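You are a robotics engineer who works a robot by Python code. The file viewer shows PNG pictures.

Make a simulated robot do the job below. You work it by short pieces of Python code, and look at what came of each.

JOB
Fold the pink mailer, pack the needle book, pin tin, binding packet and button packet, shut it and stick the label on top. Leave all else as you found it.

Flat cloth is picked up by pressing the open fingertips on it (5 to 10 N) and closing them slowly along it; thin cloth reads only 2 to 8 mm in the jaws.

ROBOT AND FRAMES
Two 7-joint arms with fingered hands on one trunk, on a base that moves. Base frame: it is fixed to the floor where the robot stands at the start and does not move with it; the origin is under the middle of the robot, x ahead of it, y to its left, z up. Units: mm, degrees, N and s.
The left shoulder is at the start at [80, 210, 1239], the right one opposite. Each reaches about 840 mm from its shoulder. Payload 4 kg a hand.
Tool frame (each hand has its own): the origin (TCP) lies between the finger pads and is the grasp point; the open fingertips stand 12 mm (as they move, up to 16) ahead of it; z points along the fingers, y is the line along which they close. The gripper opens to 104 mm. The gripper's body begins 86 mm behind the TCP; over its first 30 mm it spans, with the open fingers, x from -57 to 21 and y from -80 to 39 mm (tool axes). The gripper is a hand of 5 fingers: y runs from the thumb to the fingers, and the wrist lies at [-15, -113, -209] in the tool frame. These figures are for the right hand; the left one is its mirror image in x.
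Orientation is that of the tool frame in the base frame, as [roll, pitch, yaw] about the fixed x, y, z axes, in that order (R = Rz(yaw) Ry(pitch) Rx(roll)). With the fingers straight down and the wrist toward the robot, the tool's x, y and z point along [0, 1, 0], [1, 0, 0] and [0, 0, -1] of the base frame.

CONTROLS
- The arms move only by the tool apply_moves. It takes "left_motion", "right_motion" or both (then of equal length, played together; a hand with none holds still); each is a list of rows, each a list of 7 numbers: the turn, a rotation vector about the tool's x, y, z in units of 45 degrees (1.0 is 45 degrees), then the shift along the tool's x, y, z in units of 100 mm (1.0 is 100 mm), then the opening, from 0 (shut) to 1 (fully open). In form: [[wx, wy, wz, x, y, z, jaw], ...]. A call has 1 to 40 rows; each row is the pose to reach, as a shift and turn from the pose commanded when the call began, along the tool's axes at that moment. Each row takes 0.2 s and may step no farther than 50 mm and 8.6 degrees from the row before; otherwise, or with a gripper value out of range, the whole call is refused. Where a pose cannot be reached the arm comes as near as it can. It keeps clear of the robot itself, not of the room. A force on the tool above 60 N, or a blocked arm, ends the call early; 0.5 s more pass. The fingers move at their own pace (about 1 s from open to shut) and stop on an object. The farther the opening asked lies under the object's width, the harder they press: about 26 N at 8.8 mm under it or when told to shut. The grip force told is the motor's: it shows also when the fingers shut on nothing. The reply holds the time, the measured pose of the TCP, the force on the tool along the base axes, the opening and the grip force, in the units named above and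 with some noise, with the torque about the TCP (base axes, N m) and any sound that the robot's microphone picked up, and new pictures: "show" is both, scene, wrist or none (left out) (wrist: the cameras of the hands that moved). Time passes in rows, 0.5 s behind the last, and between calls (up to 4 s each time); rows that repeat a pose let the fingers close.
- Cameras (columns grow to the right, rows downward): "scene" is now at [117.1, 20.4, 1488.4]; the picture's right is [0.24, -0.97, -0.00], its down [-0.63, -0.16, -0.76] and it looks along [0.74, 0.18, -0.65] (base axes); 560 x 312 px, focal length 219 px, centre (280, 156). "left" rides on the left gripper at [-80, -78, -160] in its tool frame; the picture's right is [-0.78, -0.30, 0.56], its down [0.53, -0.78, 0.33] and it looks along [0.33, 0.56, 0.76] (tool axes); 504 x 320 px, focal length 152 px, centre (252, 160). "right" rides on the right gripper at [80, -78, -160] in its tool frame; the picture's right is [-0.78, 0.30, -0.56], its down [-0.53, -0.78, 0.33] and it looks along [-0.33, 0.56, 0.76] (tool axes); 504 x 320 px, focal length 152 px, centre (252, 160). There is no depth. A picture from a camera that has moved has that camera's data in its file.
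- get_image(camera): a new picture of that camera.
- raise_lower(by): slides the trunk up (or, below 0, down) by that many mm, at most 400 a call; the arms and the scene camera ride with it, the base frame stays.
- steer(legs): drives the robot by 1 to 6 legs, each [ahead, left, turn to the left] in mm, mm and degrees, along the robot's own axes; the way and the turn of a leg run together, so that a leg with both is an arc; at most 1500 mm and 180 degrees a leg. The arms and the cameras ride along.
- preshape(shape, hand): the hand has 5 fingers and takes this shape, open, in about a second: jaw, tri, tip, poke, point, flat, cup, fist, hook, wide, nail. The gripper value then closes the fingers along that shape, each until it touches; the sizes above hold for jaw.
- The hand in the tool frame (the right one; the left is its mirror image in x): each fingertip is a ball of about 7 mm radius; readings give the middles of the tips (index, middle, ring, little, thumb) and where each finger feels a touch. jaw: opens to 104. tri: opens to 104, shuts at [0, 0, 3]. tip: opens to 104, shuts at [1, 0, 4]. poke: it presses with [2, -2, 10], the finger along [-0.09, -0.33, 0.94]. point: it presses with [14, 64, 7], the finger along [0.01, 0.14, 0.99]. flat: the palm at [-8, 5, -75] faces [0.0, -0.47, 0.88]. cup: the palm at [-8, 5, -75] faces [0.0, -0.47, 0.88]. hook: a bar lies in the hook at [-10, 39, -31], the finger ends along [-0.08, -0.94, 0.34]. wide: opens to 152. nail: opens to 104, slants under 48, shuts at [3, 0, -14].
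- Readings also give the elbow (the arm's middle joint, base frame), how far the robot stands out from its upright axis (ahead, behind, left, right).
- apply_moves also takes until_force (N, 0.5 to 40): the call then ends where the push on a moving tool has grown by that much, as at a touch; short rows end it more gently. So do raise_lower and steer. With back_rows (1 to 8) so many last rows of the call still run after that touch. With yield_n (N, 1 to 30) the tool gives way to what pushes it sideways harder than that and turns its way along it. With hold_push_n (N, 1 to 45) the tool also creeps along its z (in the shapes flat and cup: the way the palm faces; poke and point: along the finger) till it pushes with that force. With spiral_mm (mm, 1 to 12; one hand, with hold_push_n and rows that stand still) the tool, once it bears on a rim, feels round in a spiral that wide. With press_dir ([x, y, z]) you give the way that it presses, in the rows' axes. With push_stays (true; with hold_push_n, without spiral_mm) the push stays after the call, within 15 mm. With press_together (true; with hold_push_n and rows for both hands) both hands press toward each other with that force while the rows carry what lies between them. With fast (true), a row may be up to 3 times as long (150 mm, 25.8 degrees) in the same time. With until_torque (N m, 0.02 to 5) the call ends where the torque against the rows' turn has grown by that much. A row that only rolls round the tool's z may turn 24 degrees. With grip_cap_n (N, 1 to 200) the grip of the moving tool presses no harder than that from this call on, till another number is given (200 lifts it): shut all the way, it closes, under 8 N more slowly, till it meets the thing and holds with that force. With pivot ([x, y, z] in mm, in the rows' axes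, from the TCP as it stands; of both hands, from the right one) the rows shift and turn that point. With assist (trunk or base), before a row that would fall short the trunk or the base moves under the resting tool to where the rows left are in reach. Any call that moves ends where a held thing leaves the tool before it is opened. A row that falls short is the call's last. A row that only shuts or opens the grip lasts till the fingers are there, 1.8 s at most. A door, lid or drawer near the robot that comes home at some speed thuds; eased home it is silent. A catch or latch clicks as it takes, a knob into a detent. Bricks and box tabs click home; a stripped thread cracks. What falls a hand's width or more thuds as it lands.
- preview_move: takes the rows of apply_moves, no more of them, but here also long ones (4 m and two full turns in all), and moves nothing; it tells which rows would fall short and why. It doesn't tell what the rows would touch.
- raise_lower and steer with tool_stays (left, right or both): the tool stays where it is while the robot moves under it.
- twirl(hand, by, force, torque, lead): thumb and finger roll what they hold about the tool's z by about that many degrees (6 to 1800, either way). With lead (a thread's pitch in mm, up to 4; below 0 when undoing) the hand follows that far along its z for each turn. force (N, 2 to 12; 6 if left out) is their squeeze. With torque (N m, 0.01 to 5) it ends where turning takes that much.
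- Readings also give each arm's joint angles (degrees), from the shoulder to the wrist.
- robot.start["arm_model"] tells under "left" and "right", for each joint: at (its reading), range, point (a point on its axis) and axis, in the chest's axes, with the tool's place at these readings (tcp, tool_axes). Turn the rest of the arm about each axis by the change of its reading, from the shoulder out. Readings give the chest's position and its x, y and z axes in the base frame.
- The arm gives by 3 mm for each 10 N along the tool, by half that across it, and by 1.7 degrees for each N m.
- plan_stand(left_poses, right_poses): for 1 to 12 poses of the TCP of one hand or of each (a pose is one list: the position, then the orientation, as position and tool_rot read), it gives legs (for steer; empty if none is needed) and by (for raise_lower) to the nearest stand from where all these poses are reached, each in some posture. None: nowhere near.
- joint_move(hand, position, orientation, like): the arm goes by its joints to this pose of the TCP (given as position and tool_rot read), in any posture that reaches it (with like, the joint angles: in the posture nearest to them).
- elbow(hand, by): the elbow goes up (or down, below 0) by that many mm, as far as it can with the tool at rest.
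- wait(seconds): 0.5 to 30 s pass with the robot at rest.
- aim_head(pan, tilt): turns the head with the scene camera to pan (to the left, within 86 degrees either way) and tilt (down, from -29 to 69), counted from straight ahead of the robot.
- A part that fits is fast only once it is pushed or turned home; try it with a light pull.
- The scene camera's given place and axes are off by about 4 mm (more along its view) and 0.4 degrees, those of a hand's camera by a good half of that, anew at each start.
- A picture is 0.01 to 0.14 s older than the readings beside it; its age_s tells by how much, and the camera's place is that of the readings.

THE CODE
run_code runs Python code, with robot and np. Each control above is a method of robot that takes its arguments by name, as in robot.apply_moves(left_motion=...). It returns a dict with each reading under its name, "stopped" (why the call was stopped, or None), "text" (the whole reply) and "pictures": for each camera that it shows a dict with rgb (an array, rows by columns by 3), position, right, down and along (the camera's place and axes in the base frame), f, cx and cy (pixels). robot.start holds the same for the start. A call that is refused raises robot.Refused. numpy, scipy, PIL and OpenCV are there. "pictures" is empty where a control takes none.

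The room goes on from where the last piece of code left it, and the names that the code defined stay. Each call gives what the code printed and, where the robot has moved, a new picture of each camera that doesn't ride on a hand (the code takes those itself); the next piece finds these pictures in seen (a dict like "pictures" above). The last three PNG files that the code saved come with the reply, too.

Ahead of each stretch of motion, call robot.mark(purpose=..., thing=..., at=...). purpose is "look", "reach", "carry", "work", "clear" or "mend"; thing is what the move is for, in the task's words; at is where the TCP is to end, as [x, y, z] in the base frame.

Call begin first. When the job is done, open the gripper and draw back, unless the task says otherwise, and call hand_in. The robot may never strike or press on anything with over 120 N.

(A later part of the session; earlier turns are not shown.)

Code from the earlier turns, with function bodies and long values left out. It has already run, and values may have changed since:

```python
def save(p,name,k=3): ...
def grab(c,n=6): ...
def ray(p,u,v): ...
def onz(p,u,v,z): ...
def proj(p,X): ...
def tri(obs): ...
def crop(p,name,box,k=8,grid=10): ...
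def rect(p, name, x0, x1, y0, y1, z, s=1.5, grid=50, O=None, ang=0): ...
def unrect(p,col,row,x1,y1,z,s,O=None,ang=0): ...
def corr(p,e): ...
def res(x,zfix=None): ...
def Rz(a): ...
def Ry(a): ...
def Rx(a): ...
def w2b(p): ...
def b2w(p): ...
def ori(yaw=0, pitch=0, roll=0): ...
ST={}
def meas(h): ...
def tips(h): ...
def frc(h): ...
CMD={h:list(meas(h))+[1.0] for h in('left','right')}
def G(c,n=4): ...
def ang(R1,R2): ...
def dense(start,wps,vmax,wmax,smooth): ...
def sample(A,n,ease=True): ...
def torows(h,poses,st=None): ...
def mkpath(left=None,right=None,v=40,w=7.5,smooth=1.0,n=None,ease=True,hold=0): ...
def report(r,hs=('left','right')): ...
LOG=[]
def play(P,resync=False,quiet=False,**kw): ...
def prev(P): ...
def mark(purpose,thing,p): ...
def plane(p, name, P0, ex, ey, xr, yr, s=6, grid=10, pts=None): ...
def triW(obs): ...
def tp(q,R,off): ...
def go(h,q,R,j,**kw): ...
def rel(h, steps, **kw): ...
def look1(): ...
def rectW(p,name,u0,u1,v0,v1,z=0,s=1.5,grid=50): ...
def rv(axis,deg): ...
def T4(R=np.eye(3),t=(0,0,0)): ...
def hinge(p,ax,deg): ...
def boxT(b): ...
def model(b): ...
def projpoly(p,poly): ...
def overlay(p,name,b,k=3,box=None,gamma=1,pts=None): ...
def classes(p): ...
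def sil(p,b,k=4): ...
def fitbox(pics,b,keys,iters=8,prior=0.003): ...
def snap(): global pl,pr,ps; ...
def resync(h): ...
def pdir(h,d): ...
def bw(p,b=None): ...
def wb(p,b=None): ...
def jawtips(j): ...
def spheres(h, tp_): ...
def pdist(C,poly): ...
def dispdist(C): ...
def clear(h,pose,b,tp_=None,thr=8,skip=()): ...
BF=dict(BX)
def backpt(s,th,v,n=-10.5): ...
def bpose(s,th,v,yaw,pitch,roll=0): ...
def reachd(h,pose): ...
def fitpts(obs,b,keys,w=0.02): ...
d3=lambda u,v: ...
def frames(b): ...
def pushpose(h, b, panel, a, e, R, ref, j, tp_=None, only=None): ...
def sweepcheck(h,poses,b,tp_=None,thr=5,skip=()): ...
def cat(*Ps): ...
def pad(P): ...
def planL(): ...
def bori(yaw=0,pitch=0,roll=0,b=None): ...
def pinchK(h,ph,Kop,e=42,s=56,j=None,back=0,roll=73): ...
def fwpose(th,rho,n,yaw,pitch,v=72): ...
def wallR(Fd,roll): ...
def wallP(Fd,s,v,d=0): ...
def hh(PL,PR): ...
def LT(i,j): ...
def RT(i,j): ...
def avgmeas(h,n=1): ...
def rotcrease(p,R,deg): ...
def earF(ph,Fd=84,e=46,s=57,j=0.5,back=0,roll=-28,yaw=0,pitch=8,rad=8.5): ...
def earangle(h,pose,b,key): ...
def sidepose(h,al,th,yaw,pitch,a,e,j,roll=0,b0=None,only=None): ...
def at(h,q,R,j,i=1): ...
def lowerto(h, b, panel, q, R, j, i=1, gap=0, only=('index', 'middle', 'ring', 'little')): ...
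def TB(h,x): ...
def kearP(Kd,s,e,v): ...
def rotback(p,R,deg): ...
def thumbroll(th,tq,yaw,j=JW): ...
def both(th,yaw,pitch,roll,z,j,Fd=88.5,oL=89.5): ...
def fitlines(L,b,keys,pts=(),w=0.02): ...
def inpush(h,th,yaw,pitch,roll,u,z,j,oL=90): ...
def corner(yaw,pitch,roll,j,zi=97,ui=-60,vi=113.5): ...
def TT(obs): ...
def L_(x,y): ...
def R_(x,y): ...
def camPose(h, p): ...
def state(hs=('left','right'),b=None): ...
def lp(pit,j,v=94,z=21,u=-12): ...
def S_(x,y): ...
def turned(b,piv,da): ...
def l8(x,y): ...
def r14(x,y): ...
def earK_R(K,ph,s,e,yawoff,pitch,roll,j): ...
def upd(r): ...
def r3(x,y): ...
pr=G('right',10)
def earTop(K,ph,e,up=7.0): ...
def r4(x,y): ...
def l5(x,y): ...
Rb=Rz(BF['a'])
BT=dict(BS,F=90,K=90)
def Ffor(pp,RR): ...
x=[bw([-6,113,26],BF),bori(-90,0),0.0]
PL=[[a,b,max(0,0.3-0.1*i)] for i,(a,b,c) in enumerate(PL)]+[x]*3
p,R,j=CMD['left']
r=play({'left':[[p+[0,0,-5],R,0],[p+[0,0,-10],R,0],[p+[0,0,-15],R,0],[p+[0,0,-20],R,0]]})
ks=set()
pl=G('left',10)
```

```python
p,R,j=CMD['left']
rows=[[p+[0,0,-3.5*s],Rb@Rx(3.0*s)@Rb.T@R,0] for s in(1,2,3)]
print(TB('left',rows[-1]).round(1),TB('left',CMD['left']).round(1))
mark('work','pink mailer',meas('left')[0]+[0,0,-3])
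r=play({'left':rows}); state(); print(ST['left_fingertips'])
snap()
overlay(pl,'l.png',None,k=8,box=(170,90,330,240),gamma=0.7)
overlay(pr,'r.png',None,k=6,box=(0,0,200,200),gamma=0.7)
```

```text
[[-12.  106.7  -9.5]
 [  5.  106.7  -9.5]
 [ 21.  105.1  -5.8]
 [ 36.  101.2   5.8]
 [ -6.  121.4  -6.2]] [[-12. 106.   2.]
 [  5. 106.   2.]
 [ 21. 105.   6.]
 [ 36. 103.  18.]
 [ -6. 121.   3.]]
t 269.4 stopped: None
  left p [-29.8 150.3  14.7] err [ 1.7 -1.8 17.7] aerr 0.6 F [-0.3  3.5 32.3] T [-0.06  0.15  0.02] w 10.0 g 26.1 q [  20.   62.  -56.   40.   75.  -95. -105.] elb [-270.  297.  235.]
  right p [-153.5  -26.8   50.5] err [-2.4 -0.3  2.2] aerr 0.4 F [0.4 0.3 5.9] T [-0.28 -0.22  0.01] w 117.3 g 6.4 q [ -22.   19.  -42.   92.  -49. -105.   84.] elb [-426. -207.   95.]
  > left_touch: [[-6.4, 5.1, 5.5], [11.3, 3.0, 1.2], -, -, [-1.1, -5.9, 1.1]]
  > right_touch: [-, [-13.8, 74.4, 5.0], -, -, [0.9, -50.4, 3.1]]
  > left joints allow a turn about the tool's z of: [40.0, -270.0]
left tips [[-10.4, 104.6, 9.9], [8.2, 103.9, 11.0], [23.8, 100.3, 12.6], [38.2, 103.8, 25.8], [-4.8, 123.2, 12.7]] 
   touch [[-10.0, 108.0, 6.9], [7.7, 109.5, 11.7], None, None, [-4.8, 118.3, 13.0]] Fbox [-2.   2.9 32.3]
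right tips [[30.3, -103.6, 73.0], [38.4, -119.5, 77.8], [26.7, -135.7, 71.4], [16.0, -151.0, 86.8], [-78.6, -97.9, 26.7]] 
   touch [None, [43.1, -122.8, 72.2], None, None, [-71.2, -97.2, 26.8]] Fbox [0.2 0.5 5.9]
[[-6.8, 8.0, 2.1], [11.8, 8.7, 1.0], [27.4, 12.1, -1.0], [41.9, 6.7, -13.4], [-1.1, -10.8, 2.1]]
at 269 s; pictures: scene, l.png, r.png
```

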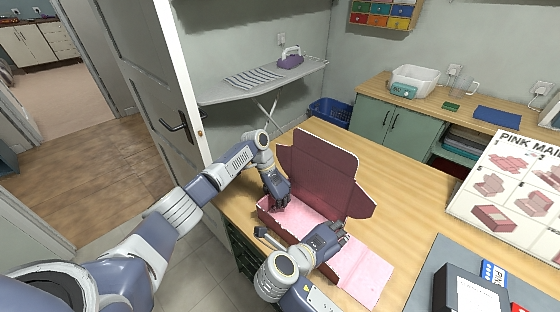

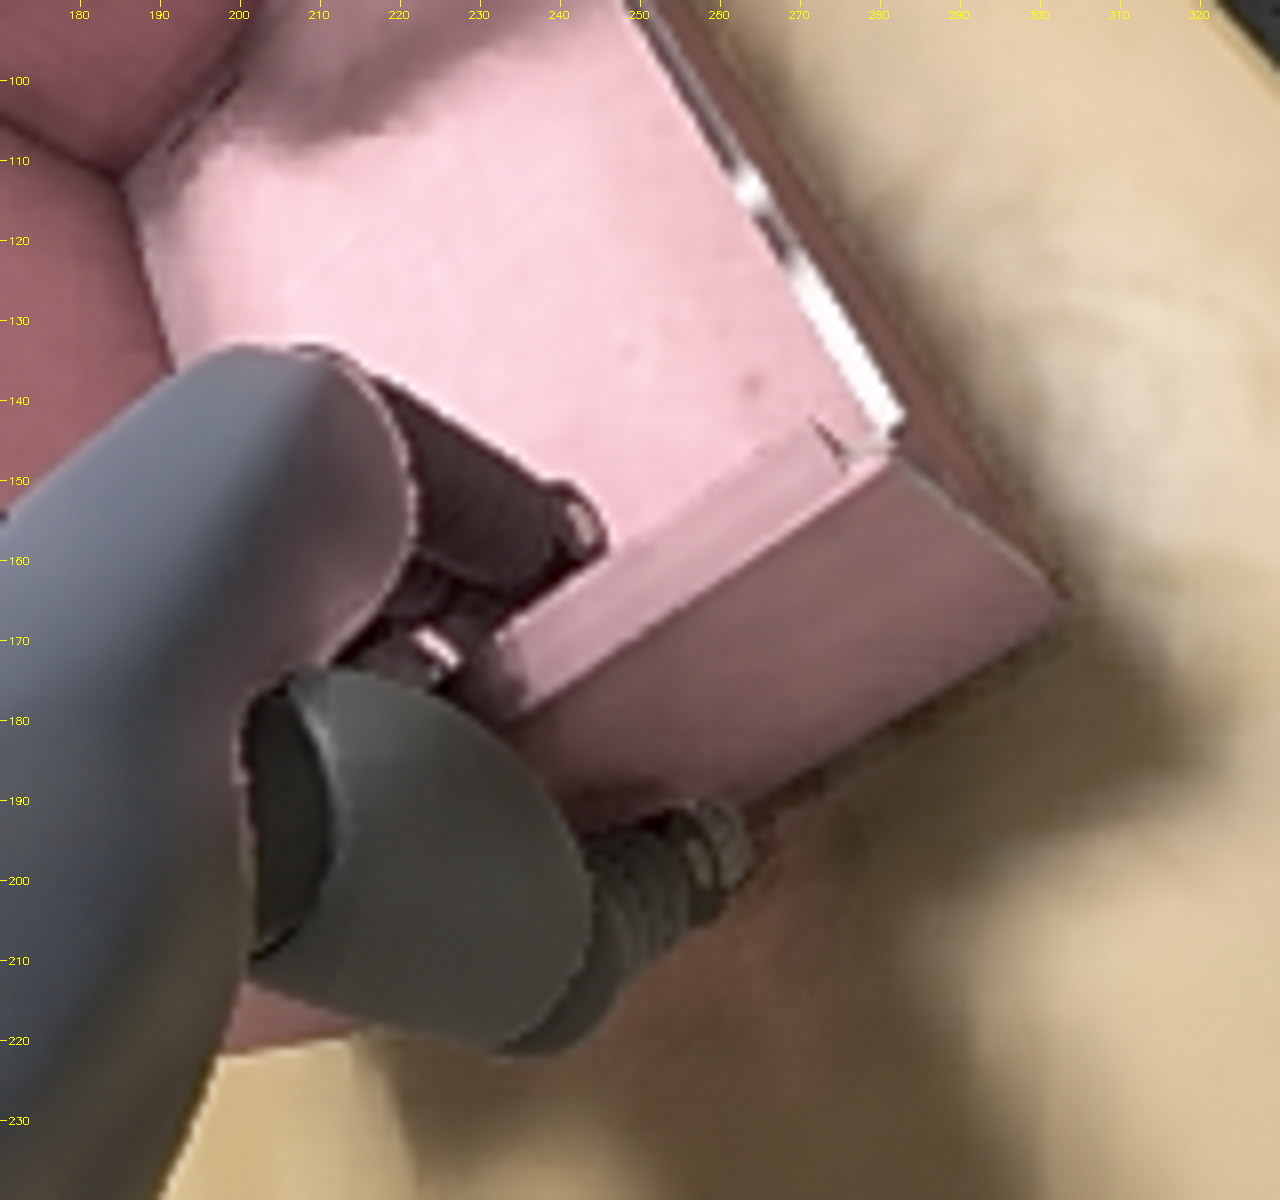

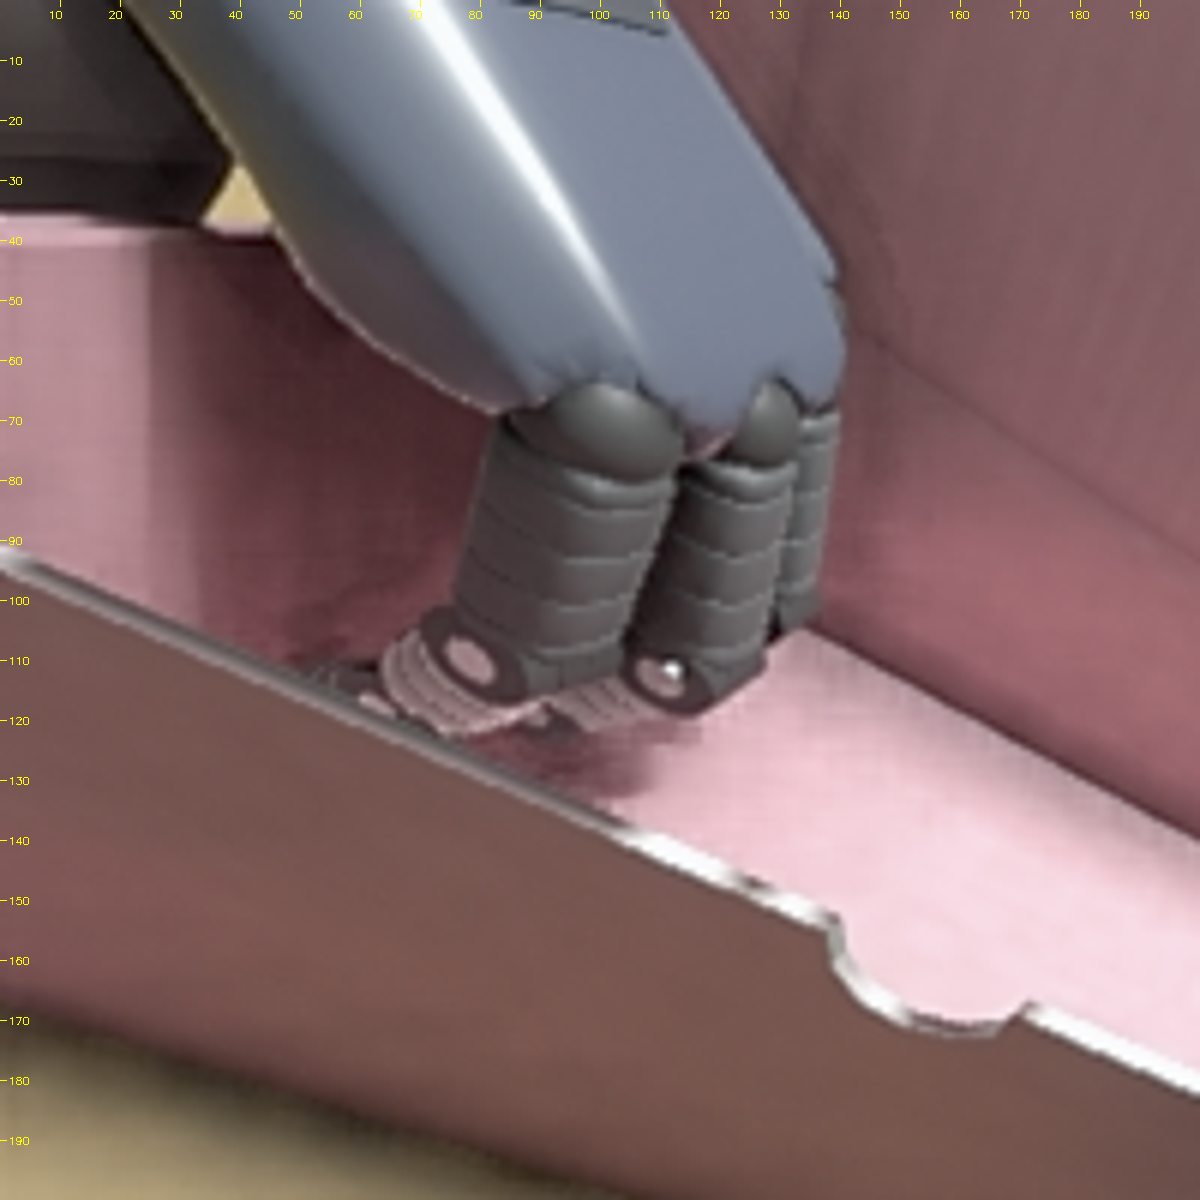

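```python
# left: ease the down force to about 14 N
p,R=meas('left'); CMD['left']=[p-np.array([0,0,17.7]),CMD['left'][1],0]
pl0=CMD['left']; 
p,R=meas('right'); CMD['right']=[p-0.4*frc('right'),R,0.6]
up=[p+Rb@np.array([-6,0,16.]),R,0.9]; up2=[bw([-45,-90,125],BF),bori(0,24,4),1.0]
P=mkpath(right=[up,up2],v=30,w=8,smooth=0.5)
P['left']=[[pl0[0]+[0,0,min(10,5*(i+1))],pl0[1],0] for i in range(len(P['right']))]
mark('reach','pink mailer',bw([-60,112,90],BF))
r=play(P,quiet=True)
r=robot.preshape(shape='poke',hand='right'); upd(r); LOG.append(r['text']); report(r); print(ST['right_fingertips']); state()
snap()
overlay(pr,'r.png',BT,k=3,gamma=0.7)
overlay(pl,'l.png',BT,k=5,box=(110,0,350,240),gamma=0.7)
```

```text
t 272.6 stopped: None
  left p [-30.8 152.4  15.3] err [-0.9  2.1  8.3] aerr 0.4 F [-0.5  1.  13.1] T [-0.09  0.04 -0.01] w 9.7 g 25.6 q [  20.   62.  -56.   41.   74.  -96. -105.] elb [-268.  298.  235.]
  right p [-161.6   -8.5  125.8] err [ 2.3 -1.8 -0.7] aerr 0.9 F [-0.5 -0.4  0. ] T [-0.03 -0.02 -0.01] w 0.2 g 0.0 q [ -29.   25.  -39.  101.  -50. -113.   72.] elb [-399. -184.  108.]
  > left_touch: [[-7.3, 4.9, 4.3], [11.6, 4.1, 1.8], -, -, [-1.5, -4.7, 1.2]]
[[1.7, 3.9, 4.3], [-8.3, -3.9, -41.5], [-25.4, -7.6, -49.2], [-37.6, -8.1, -54.8], [10.1, 1.7, -38.2]]
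left tips [[-12.3, 106.0, 10.5], [5.2, 104.7, 10.3], [21.9, 101.5, 13.1], [36.4, 105.0, 26.2], [-6.3, 123.3, 13.9]] 
   touch [[-12.8, 109.4, 8.8], [6.1, 109.9, 11.4], None, None, [-7.0, 118.5, 13.3]] Fbox [-0.9  0.6 13.1]
right tips [[-36.8, -88.6, 122.0], [-62.0, -101.1, 160.3], [-68.5, -118.6, 164.7], [-71.2, -131.1, 168.9], [-55.5, -82.7, 160.7]] 
   touch [None, None, None, None, None] Fbox [-0.3 -0.7  0. ]
at 273 s; pictures: scene, r.png, l.png
```

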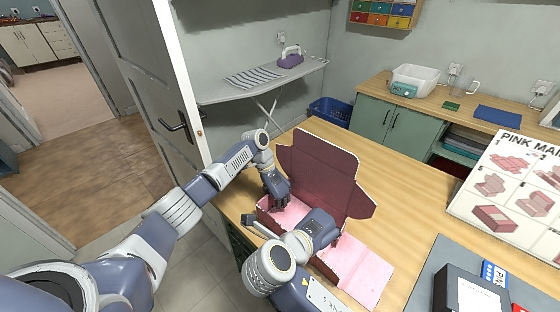

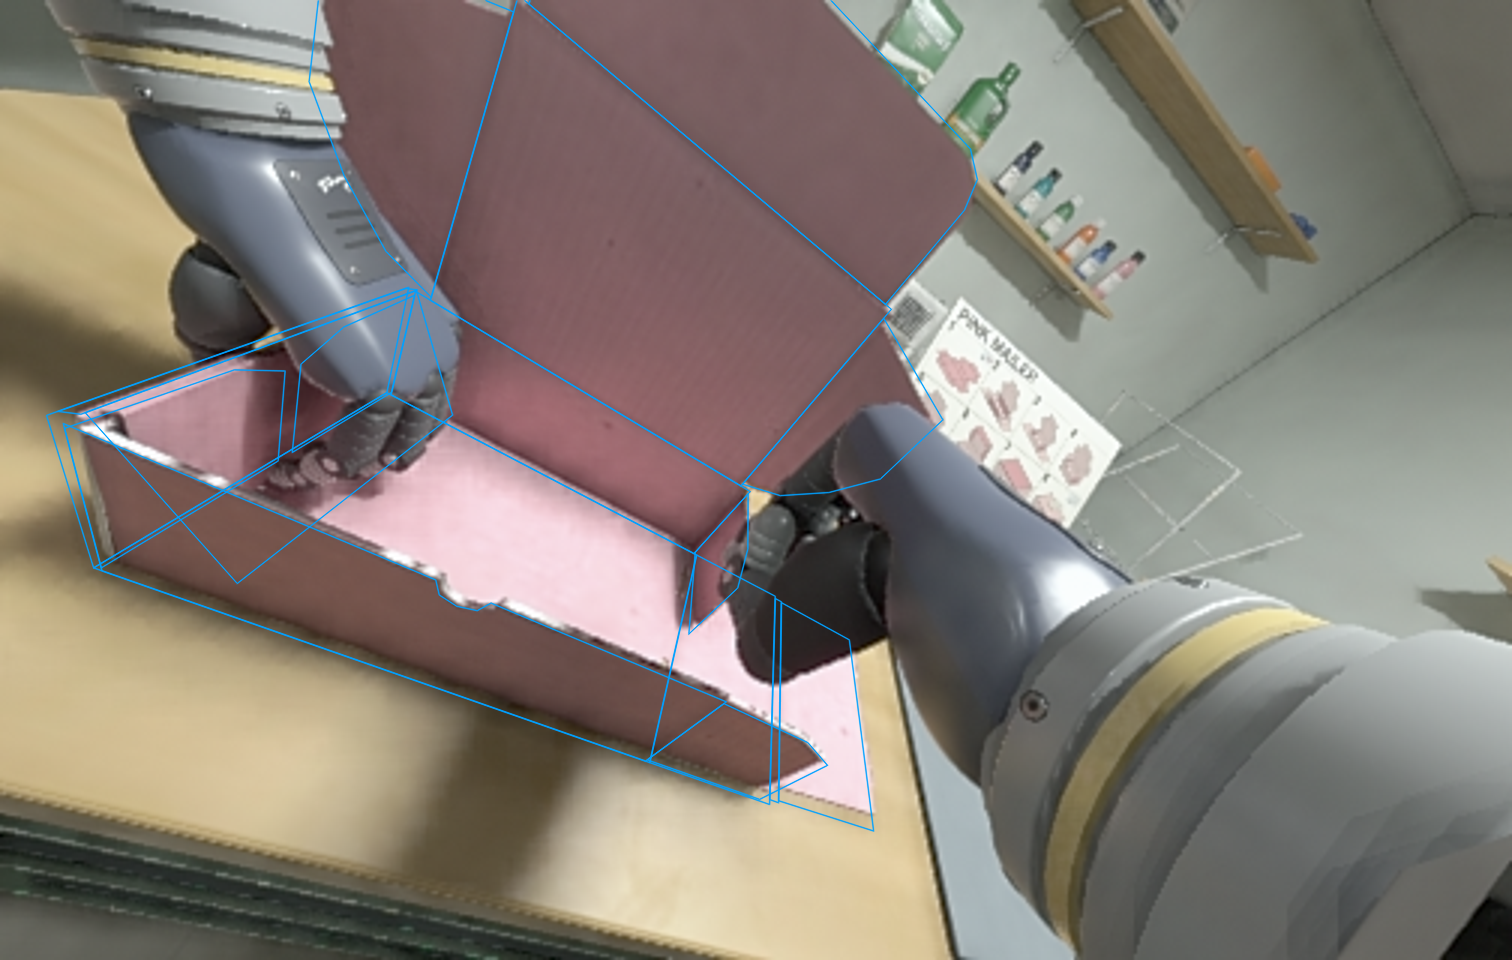

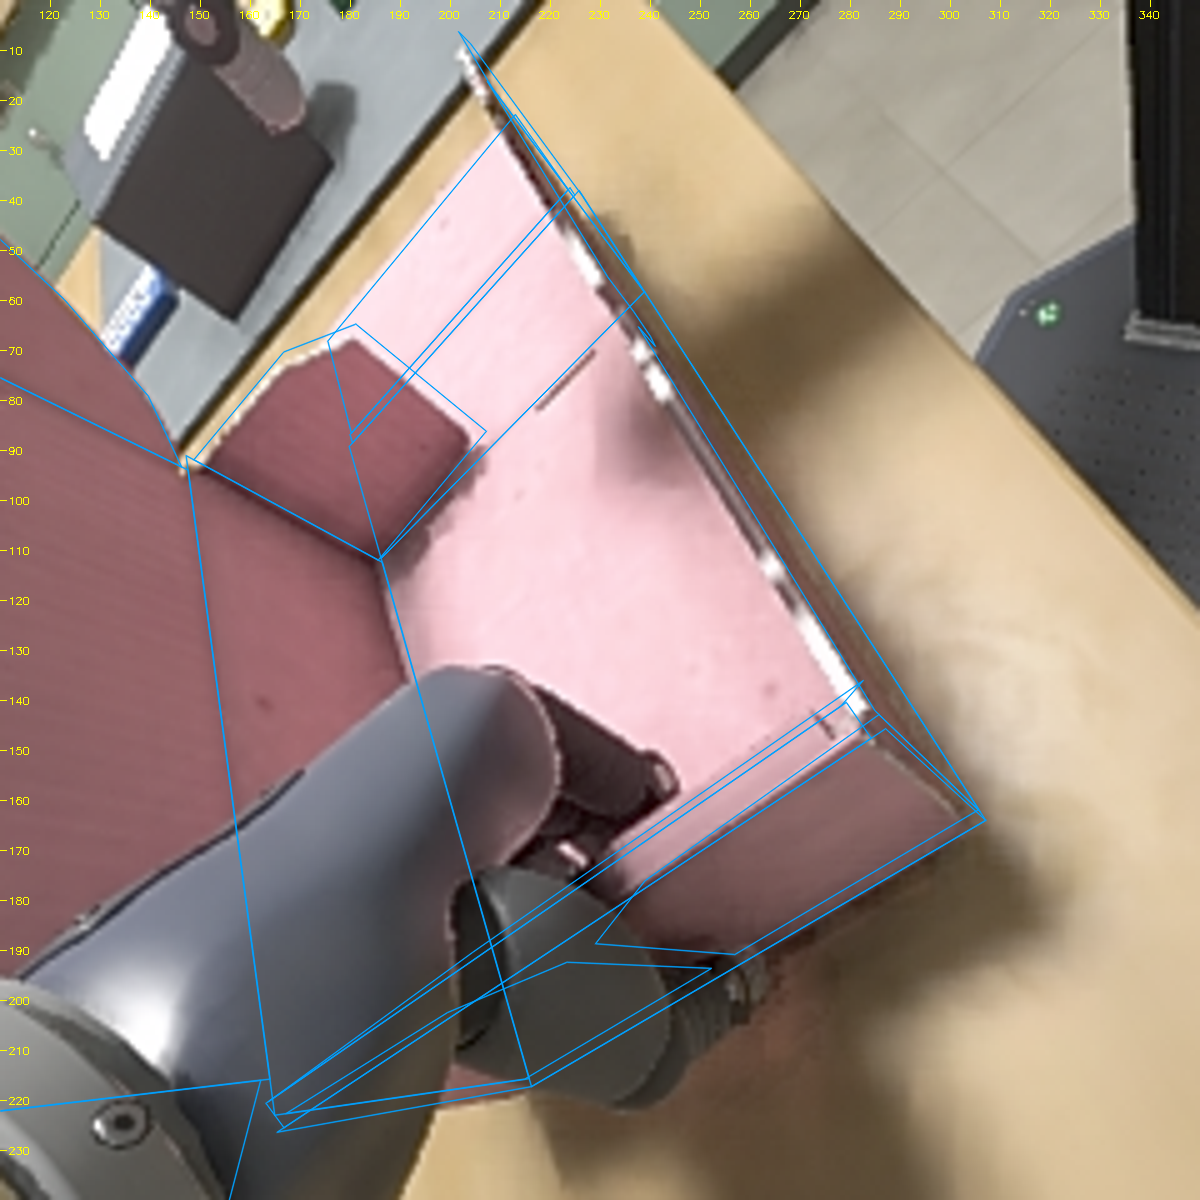

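```python
TPOKE=np.array(ST['right_fingertips'])
def hh2(xl,tl,xr,tr):
    N1,C1,r1=spheres('left',tl); N2,C2,r2=spheres('right',tr)
    D=np.linalg.norm((xl[0]+C1@xl[1].T)[:,None]-(xr[0]+C2@xr[1].T)[None],axis=2)-r1[:,None]-r2[None]
    k=np.unravel_index(D.argmin(),D.shape); return round(float(D.min())),N1[k[0]],N2[k[1]]
tl=np.array(ST['left_fingertips'])*[-1,1,1]; xl=meas('left')
for yaw,pit,roll,u in[(0,24,6,-54),(10,28,10,-54),(20,28,14,-54),(10,34,10,-54)]:
    R=bori(yaw,pit,roll); x=[bw([u,112.5,89],BF)-R@TPOKE[0],R,1.0]
    print(yaw,pit,roll,hh2(xl,tl,x,TPOKE),(Rb.T@R@np.array([-0.09,-0.33,0.94])).round(2),round(reachd('right',x)))
R=bori(10,30,8); hov=[bw([-54,112.5,101],BF)-R@TPOKE[0],R,1.0]
p,R0=meas('right'); CMD['right']=[p,R0,1.0]
P=mkpath(right=[[bw([-58,70,118],BF),bori(8,29,7),1.0],hov],v=40,w=7,smooth=0.7); prev(P)
r=play(P); state()
snap()
overlay(pl,'l.png',None,k=14,box=(225,100,315,180),gamma=0.8)
overlay(pr,'r.png',None,k=14,box=(205,150,295,235),gamma=0.7)
```

```text
0 24 6 (15, 'thumb', 'index') [ 0.08  0.01 -1.  ] 551
10 28 10 (17, 'thumb', 'index') [ 0.13  0.11 -0.99] 515
20 28 14 (16, 'thumb', 'index') [ 0.09  0.19 -0.98] 478
10 34 10 (19, 'thumb', 'index') [ 0.23  0.12 -0.96] 524
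7 rows: right hand would fall short: row 7 (row 7: the arm would meet the other arm; short by 19.0 mm and 1.0 degrees; the last pose is in reach with the trunk moved by 50.0 mm; with assist the robot looks for a place from which the rows are in reach)
right fingertips at the last pose, as now bent (base frame): [[594.0, 541.0, 953.0], [574.0, 515.0, 987.0], [573.0, 497.0, 989.0], [576.0, 483.0, 992.0], [571.0, 535.0, 988.0]]
t 274.3 stopped: None
  left p [-30.7 152.4  15.3] err [-0.9  2.2  8.3] aerr 0.4 F [-0.1  0.1 12.7] T [-0.05  0.03  0.01] w 9.7 g 25.8 q [  20.   62.  -56.   41.   74.  -96. -105.] elb [-270.  299.  236.]
  right p [-88.7 159.9 111.2] err [ -9.  -14.9   7.2] aerr 1.4 F [-0.  -0.9  0.7] T [-0.01 -0.01  0.02] w 0.2 g 0.1 q [-46.  46. -33.  60. -44. -96.  90.] elb [-360.  -88.  164.]
  > left_touch: [[-7.2, 5.6, 3.3], [11.6, 4.5, 2.2], -, -, [-0.9, -5.1, 0.9]]
  > right hand out of reach, approached as far as the arm can: row 6 (row 6: the arm would meet the other arm; short by 4.0 mm and 0.0 degrees)
  > right joints allow a turn about the tool's z of: [0.0, -190.0]
left tips [[-12.0, 105.8, 9.7], [5.3, 104.8, 10.3], [22.0, 101.6, 13.1], [36.4, 105.1, 26.2], [-6.3, 123.4, 13.9]] 
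   touch [[-12.6, 108.7, 9.7], [6.2, 109.6, 11.0], None, None, [-6.4, 118.9, 13.7]] Fbox [-0.2  0.  12.7]
right tips [[-57.2, 95.2, 107.0], [-83.7, 75.1, 147.6], [-88.4, 56.5, 150.6], [-90.9, 43.0, 152.9], [-82.8, 90.1, 143.9]] 
   touch [None, None, None, None, None] Fbox [ 0.4 -0.8  0.7]
at 274 s; pictures: scene, l.png, r.png
```

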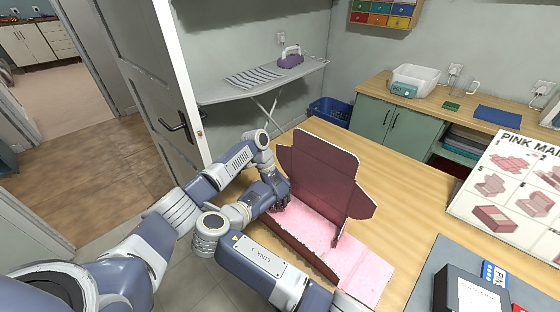

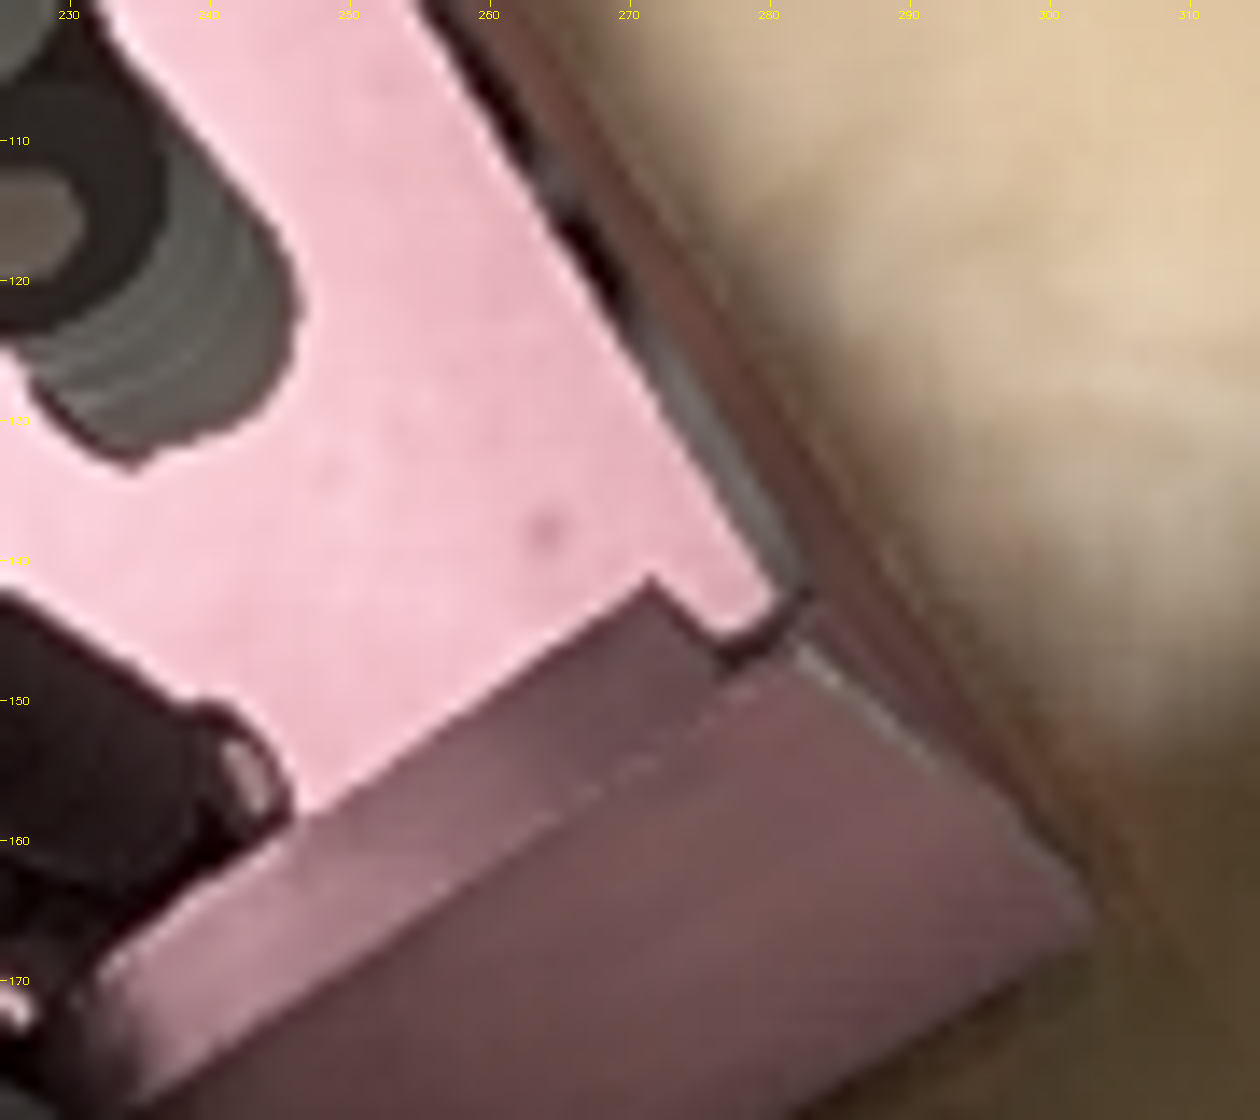

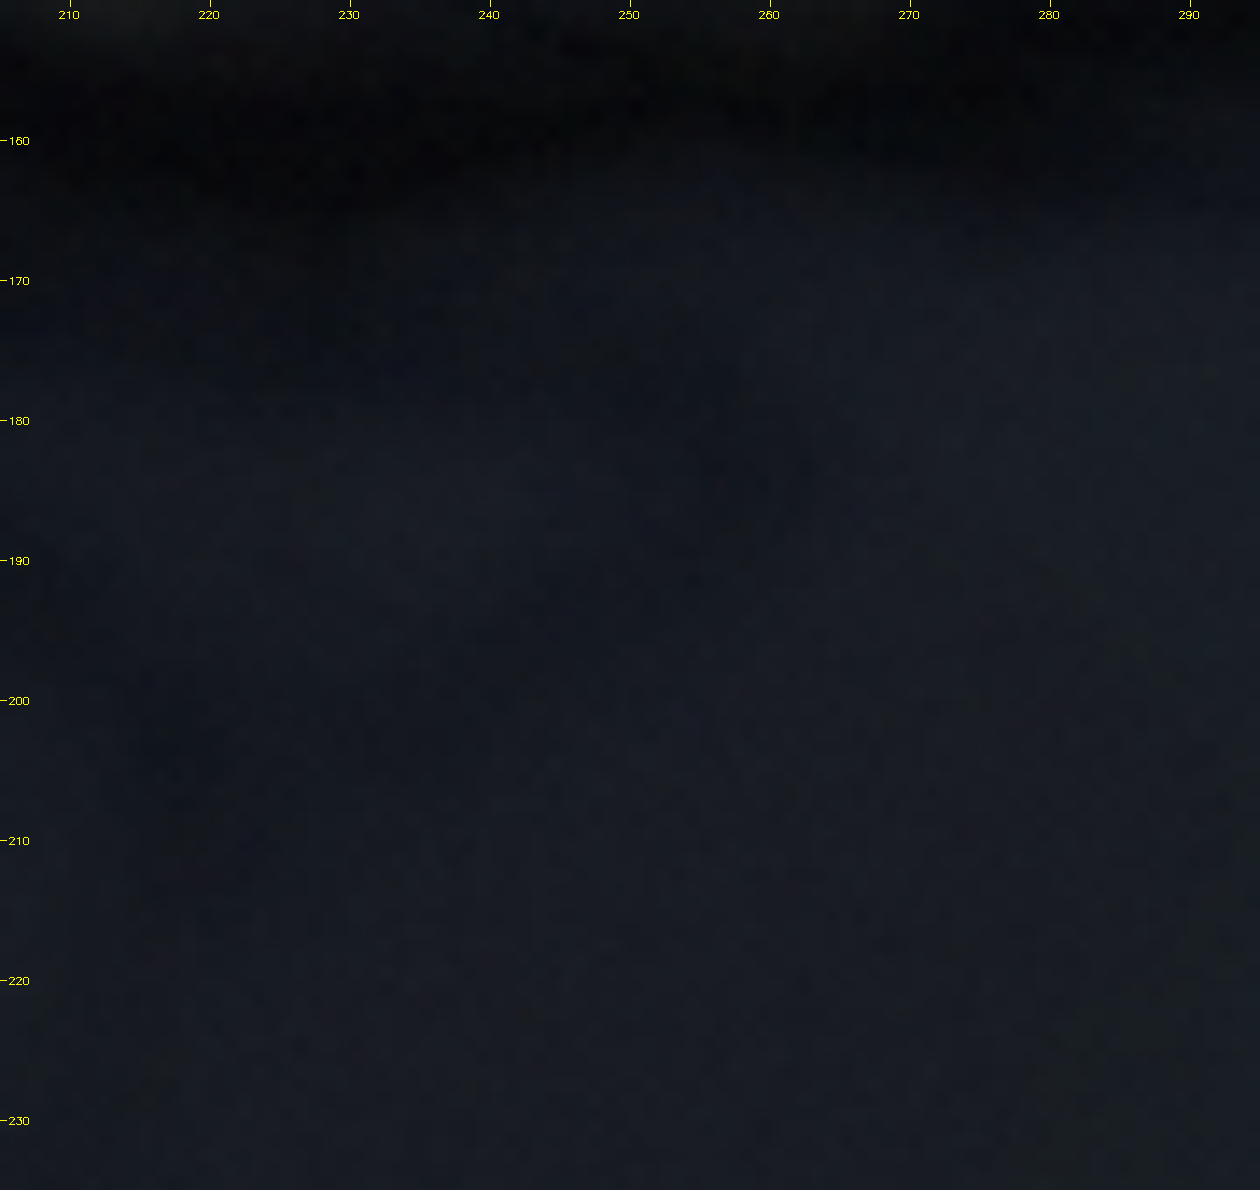

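```python
def ok(P,verbose=False):
    n=len(next(iter(P.values()))); idx=np.unique(np.linspace(0,n-1,min(n,40)).round().astype(int))
    r=robot.preview_move(**{h+'_motion':torows(h,[P[h][i] for i in idx]) for h in P})
    g='every row is in reach' in r['text']
    if not g or verbose: print(r['text'].split('\n')[0][:300])
    return g
p,R0=meas('right'); CMD['right']=[p,R0,1.0]
for yaw,pit,roll in[(20,30,16),(24,34,20),(30,30,18),(10,40,16),(24,42,24),(40,28,12)]:
    R=bori(yaw,pit,roll); x=[bw([-54,112.5,89],BF)-R@TPOKE[0],R,1.0]; hov=[x[0]+[0,0,10],R,1.0]; low=[x[0]+[0,0,-22],R,1.0]
    print(yaw,pit,roll,hh2(xl,tl,x,TPOKE),(Rb.T@R@np.array([-0.09,-0.33,0.94])).round(2),ok(mkpath(right=[hov,low],v=20,w=7,smooth=0)))
```

```text
20 30 16 (17, 'thumb', 'index') [ 0.11  0.24 -0.97] True
24 34 20 (19, 'thumb', 'index') [ 0.13  0.33 -0.94] True
30 30 18 (16, 'thumb', 'index') [ 0.05  0.28 -0.96] True
10 40 16 (21, 'thumb', 'index') [ 0.32  0.23 -0.92] True
24 42 24 (21, 'thumb', 'index') [ 0.23  0.42 -0.88] True
40 28 12 (14, 'palm', 'middle') [ 0.04  0.19 -0.98] True
at 274 s; pictures: scene
```

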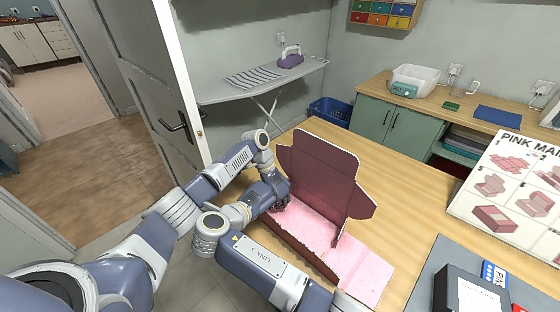

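```python
R=bori(27,29,15); x=[bw([-54,113,89],BF)-R@TPOKE[0],R,1.0]; hov=[x[0]+[0,0,10],R,1.0]
P=mkpath(right=[hov],v=20,w=7)
mark('reach','pink mailer',x[0])
if ok(P):
    r=play(P,quiet=True); state(('right',)); print(meas('right')[0]-hov[0])
    snap()
    overlay(pl,'l.png',None,k=14,box=(225,110,315,190),gamma=0.8)
    overlay(pr,'r.png',None,k=14,box=(205,150,295,235),gamma=0.7)
```

```text
right tips [[-56.7, 111.9, 97.6], [-73.3, 79.8, 135.6], [-71.9, 60.5, 136.2], [-70.0, 46.7, 136.8], [-77.3, 94.7, 133.9]] 
   touch [None, None, None, None, None] Fbox [-0.4 -0.4 -0.3]
[-0.43140748 -0.49770315 -0.46639249]
at 276 s; pictures: scene, l.png, r.png
```

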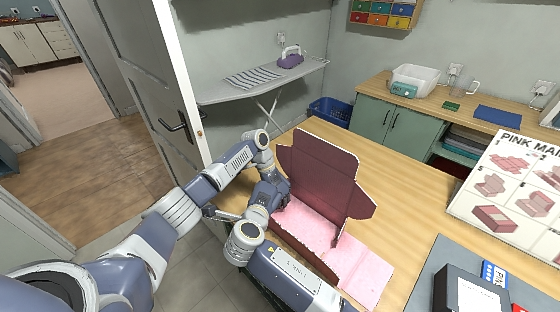

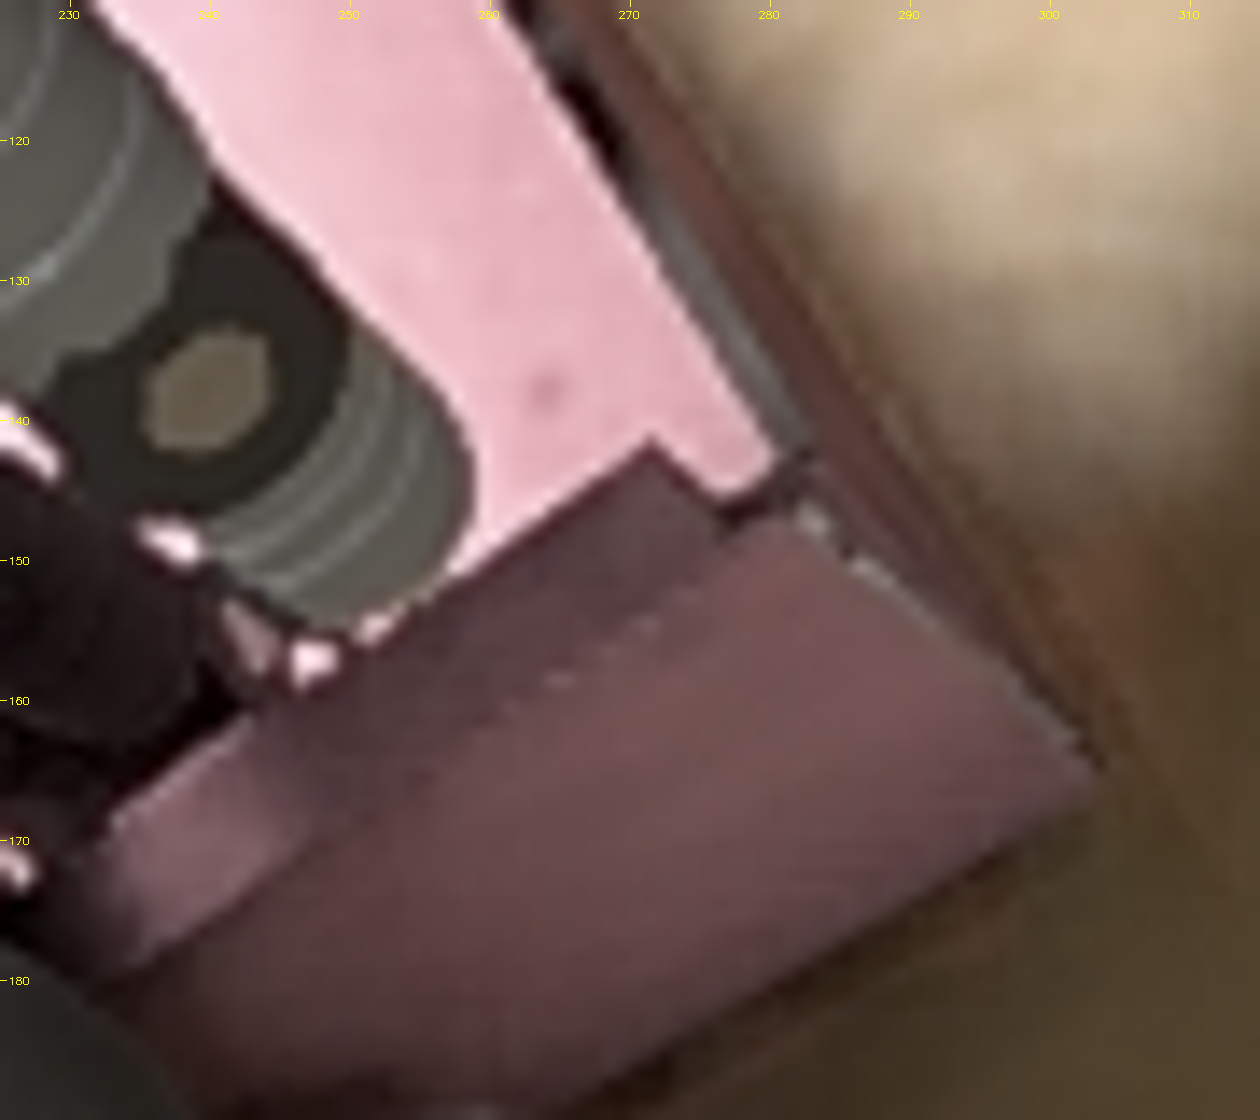

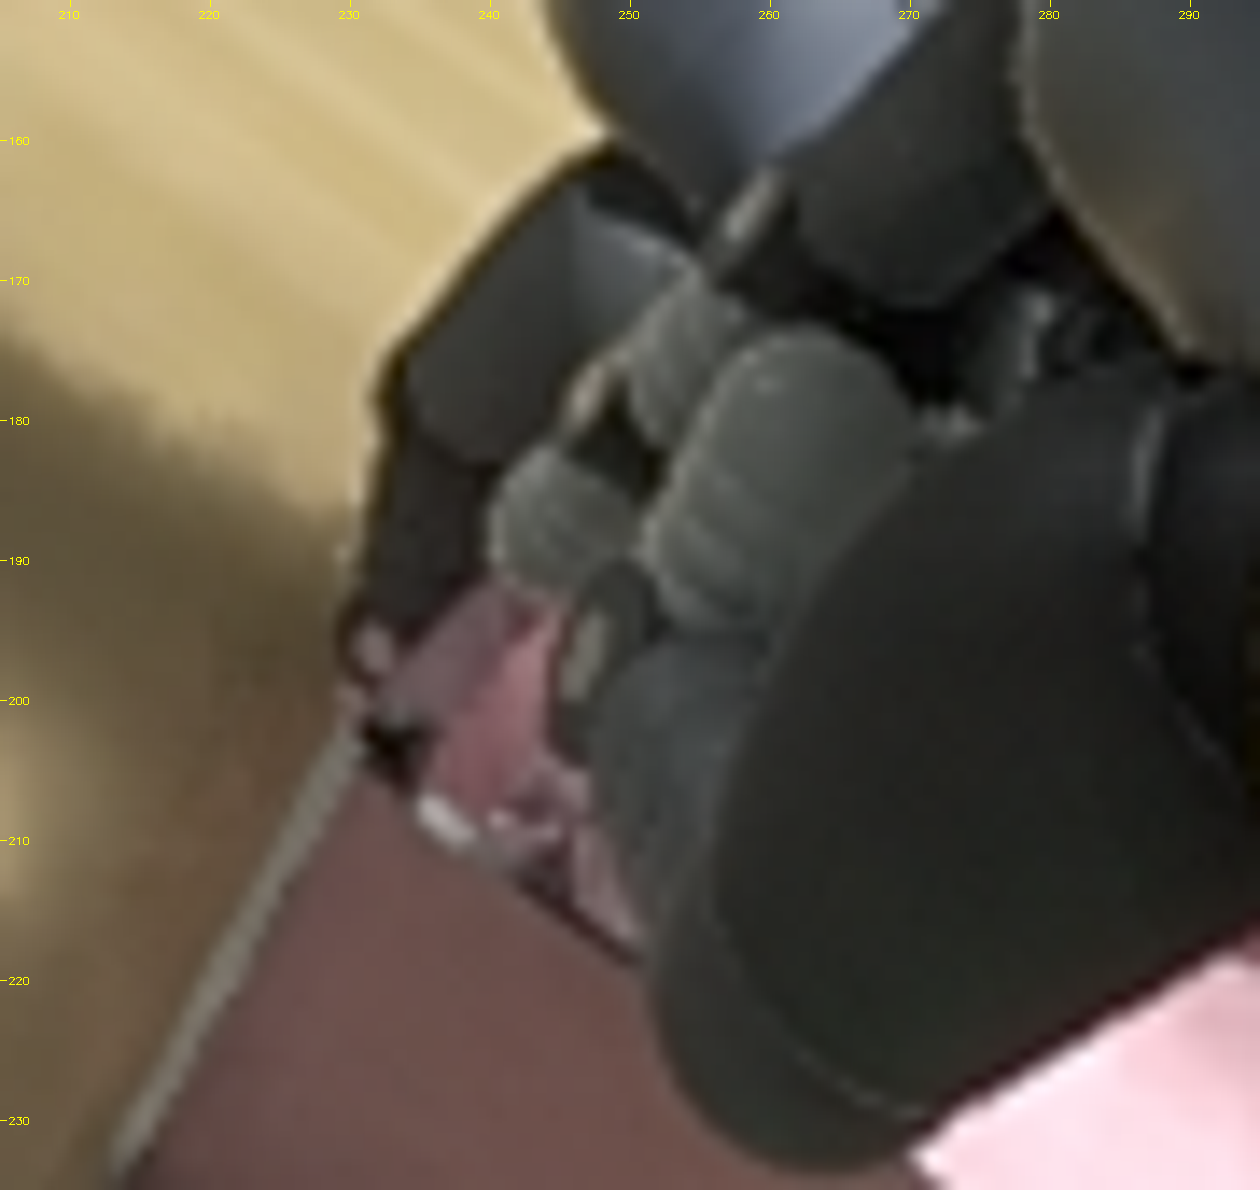

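```python
print('inner',TT([(pl,271.5,141.3),(pr,236.8,201.3)]))
print('spine outer',TT([(pl,276.7,147.8),(pr,231.8,200.3)]))
print('outer wall',TT([(pl,281.5,146.7),(pr,229.8,200.3)]))
print('front wall',TT([(pl,281.3,141.8),(pr,231.8,204.3)]))
print('foot',TT([(pl,303.5,165),(pr,213,233.5)]))
print('tip',TT([(pl,250.5,146.5),(pr,245.2,187.5)]), proj(pl,w2b(tips('right')[0])),proj(pr,w2b(tips('right')[0])))
```

```text
inner (array([-69.2, 110.3,  81.8]), [array([0.9, 0.3]), array([ 0.6, -0.1])])
spine outer (array([-69.9, 116.2,  79. ]), [array([1.3, 0.5]), array([ 0.8, -0.1])])
outer wall (array([-73.4, 118. ,  80.1]), [array([1. , 0.4]), array([ 0.6, -0.1])])
front wall (array([-74.7, 113.2,  77.7]), [array([0.7, 0.3]), array([ 0.5, -0.1])])
foot (array([-73.1, 117.7,   5. ]), [array([0.3, 0.1]), array([ 0.3, -0. ])])
tip (array([-57.3, 112.1,  97.5]), [array([-0., -0.]), array([-0.,  0.])]) [249.70112241 146.81540429] [245.47093486 187.33325168]
at 276 s; pictures: none, as the robot has not moved
```

```python
p,R,j=CMD['right']
mark('work','pink mailer',p+[0,0,-12])
r=play({'right':[[p+Rb@np.array([1.5,0,-d]),R,j] for d in(8,14,20,26,32,38)]},until_force=35); state()
snap()
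overlay(pl,'l.png',None,k=14,box=(225,110,315,190),gamma=0.8)
overlay(pr,'r.png',None,k=14,box=(205,150,295,235),gamma=0.7)
```

```text
t 278.0 stopped: stopped in row 6 (right hand): the force on the tool changed by as much as was asked; the commanded pose now lies on the row's line, as far along as the tool got
  left p [-27.2 151.   15. ] err [2.6 0.7 8. ] aerr 0.6 F [-1.1  0.3  2.5] T [-0.1   0.09 -0.04] w 8.8 g 25.7 q [  20.   62.  -56.   41.   74.  -96. -105.] elb [-268.  296.  235.]
  right p [-76.5 175.2  90.2] err [0.1 0.1 0.4] aerr 0.0 F [1.2 0.8 2.1] T [-0.01 -0.01  0.02] w 0.2 g 0.1 q [-35.  34. -36.  73. -44. -71.  88.] elb [-374. -149.  129.]
  > left_touch: [[-7.1, 6.1, 4.4], [11.1, 4.8, 3.3], -, [42.2, 2.9, -11.8], [-1.1, -5.4, 1.5]]
  > right_touch: [[-2.4, 0.0, 8.4], -, -, -, -]
  > right joints allow a turn about the tool's z of: [30.0, -200.0]
  > stopped in row 6 (right hand): the force on the tool changed by as much as was asked; the commanded pose now lies on the row's line, as far along as the tool got
left tips [[-8.0, 105.6, 8.9], [9.0, 104.0, 10.6], [24.7, 103.4, 13.3], [40.2, 104.4, 25.8], [-2.8, 123.3, 13.8]] 
   touch [[-8.8, 108.8, 8.2], [9.4, 109.9, 9.6], None, [40.4, 109.6, 25.0], [-2.8, 119.7, 12.8]] Fbox [-1.1 -0.2  2.5]
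right tips [[-55.2, 115.6, 86.6], [-72.1, 82.0, 123.2], [-70.5, 62.7, 123.1], [-68.5, 48.9, 123.2], [-76.2, 96.9, 121.9]] 
   touch [[-52.6, 113.3, 81.1], None, None, None, None] Fbox [0.7 1.3 2.1]
at 278 s; pictures: scene, l.png, r.png
```

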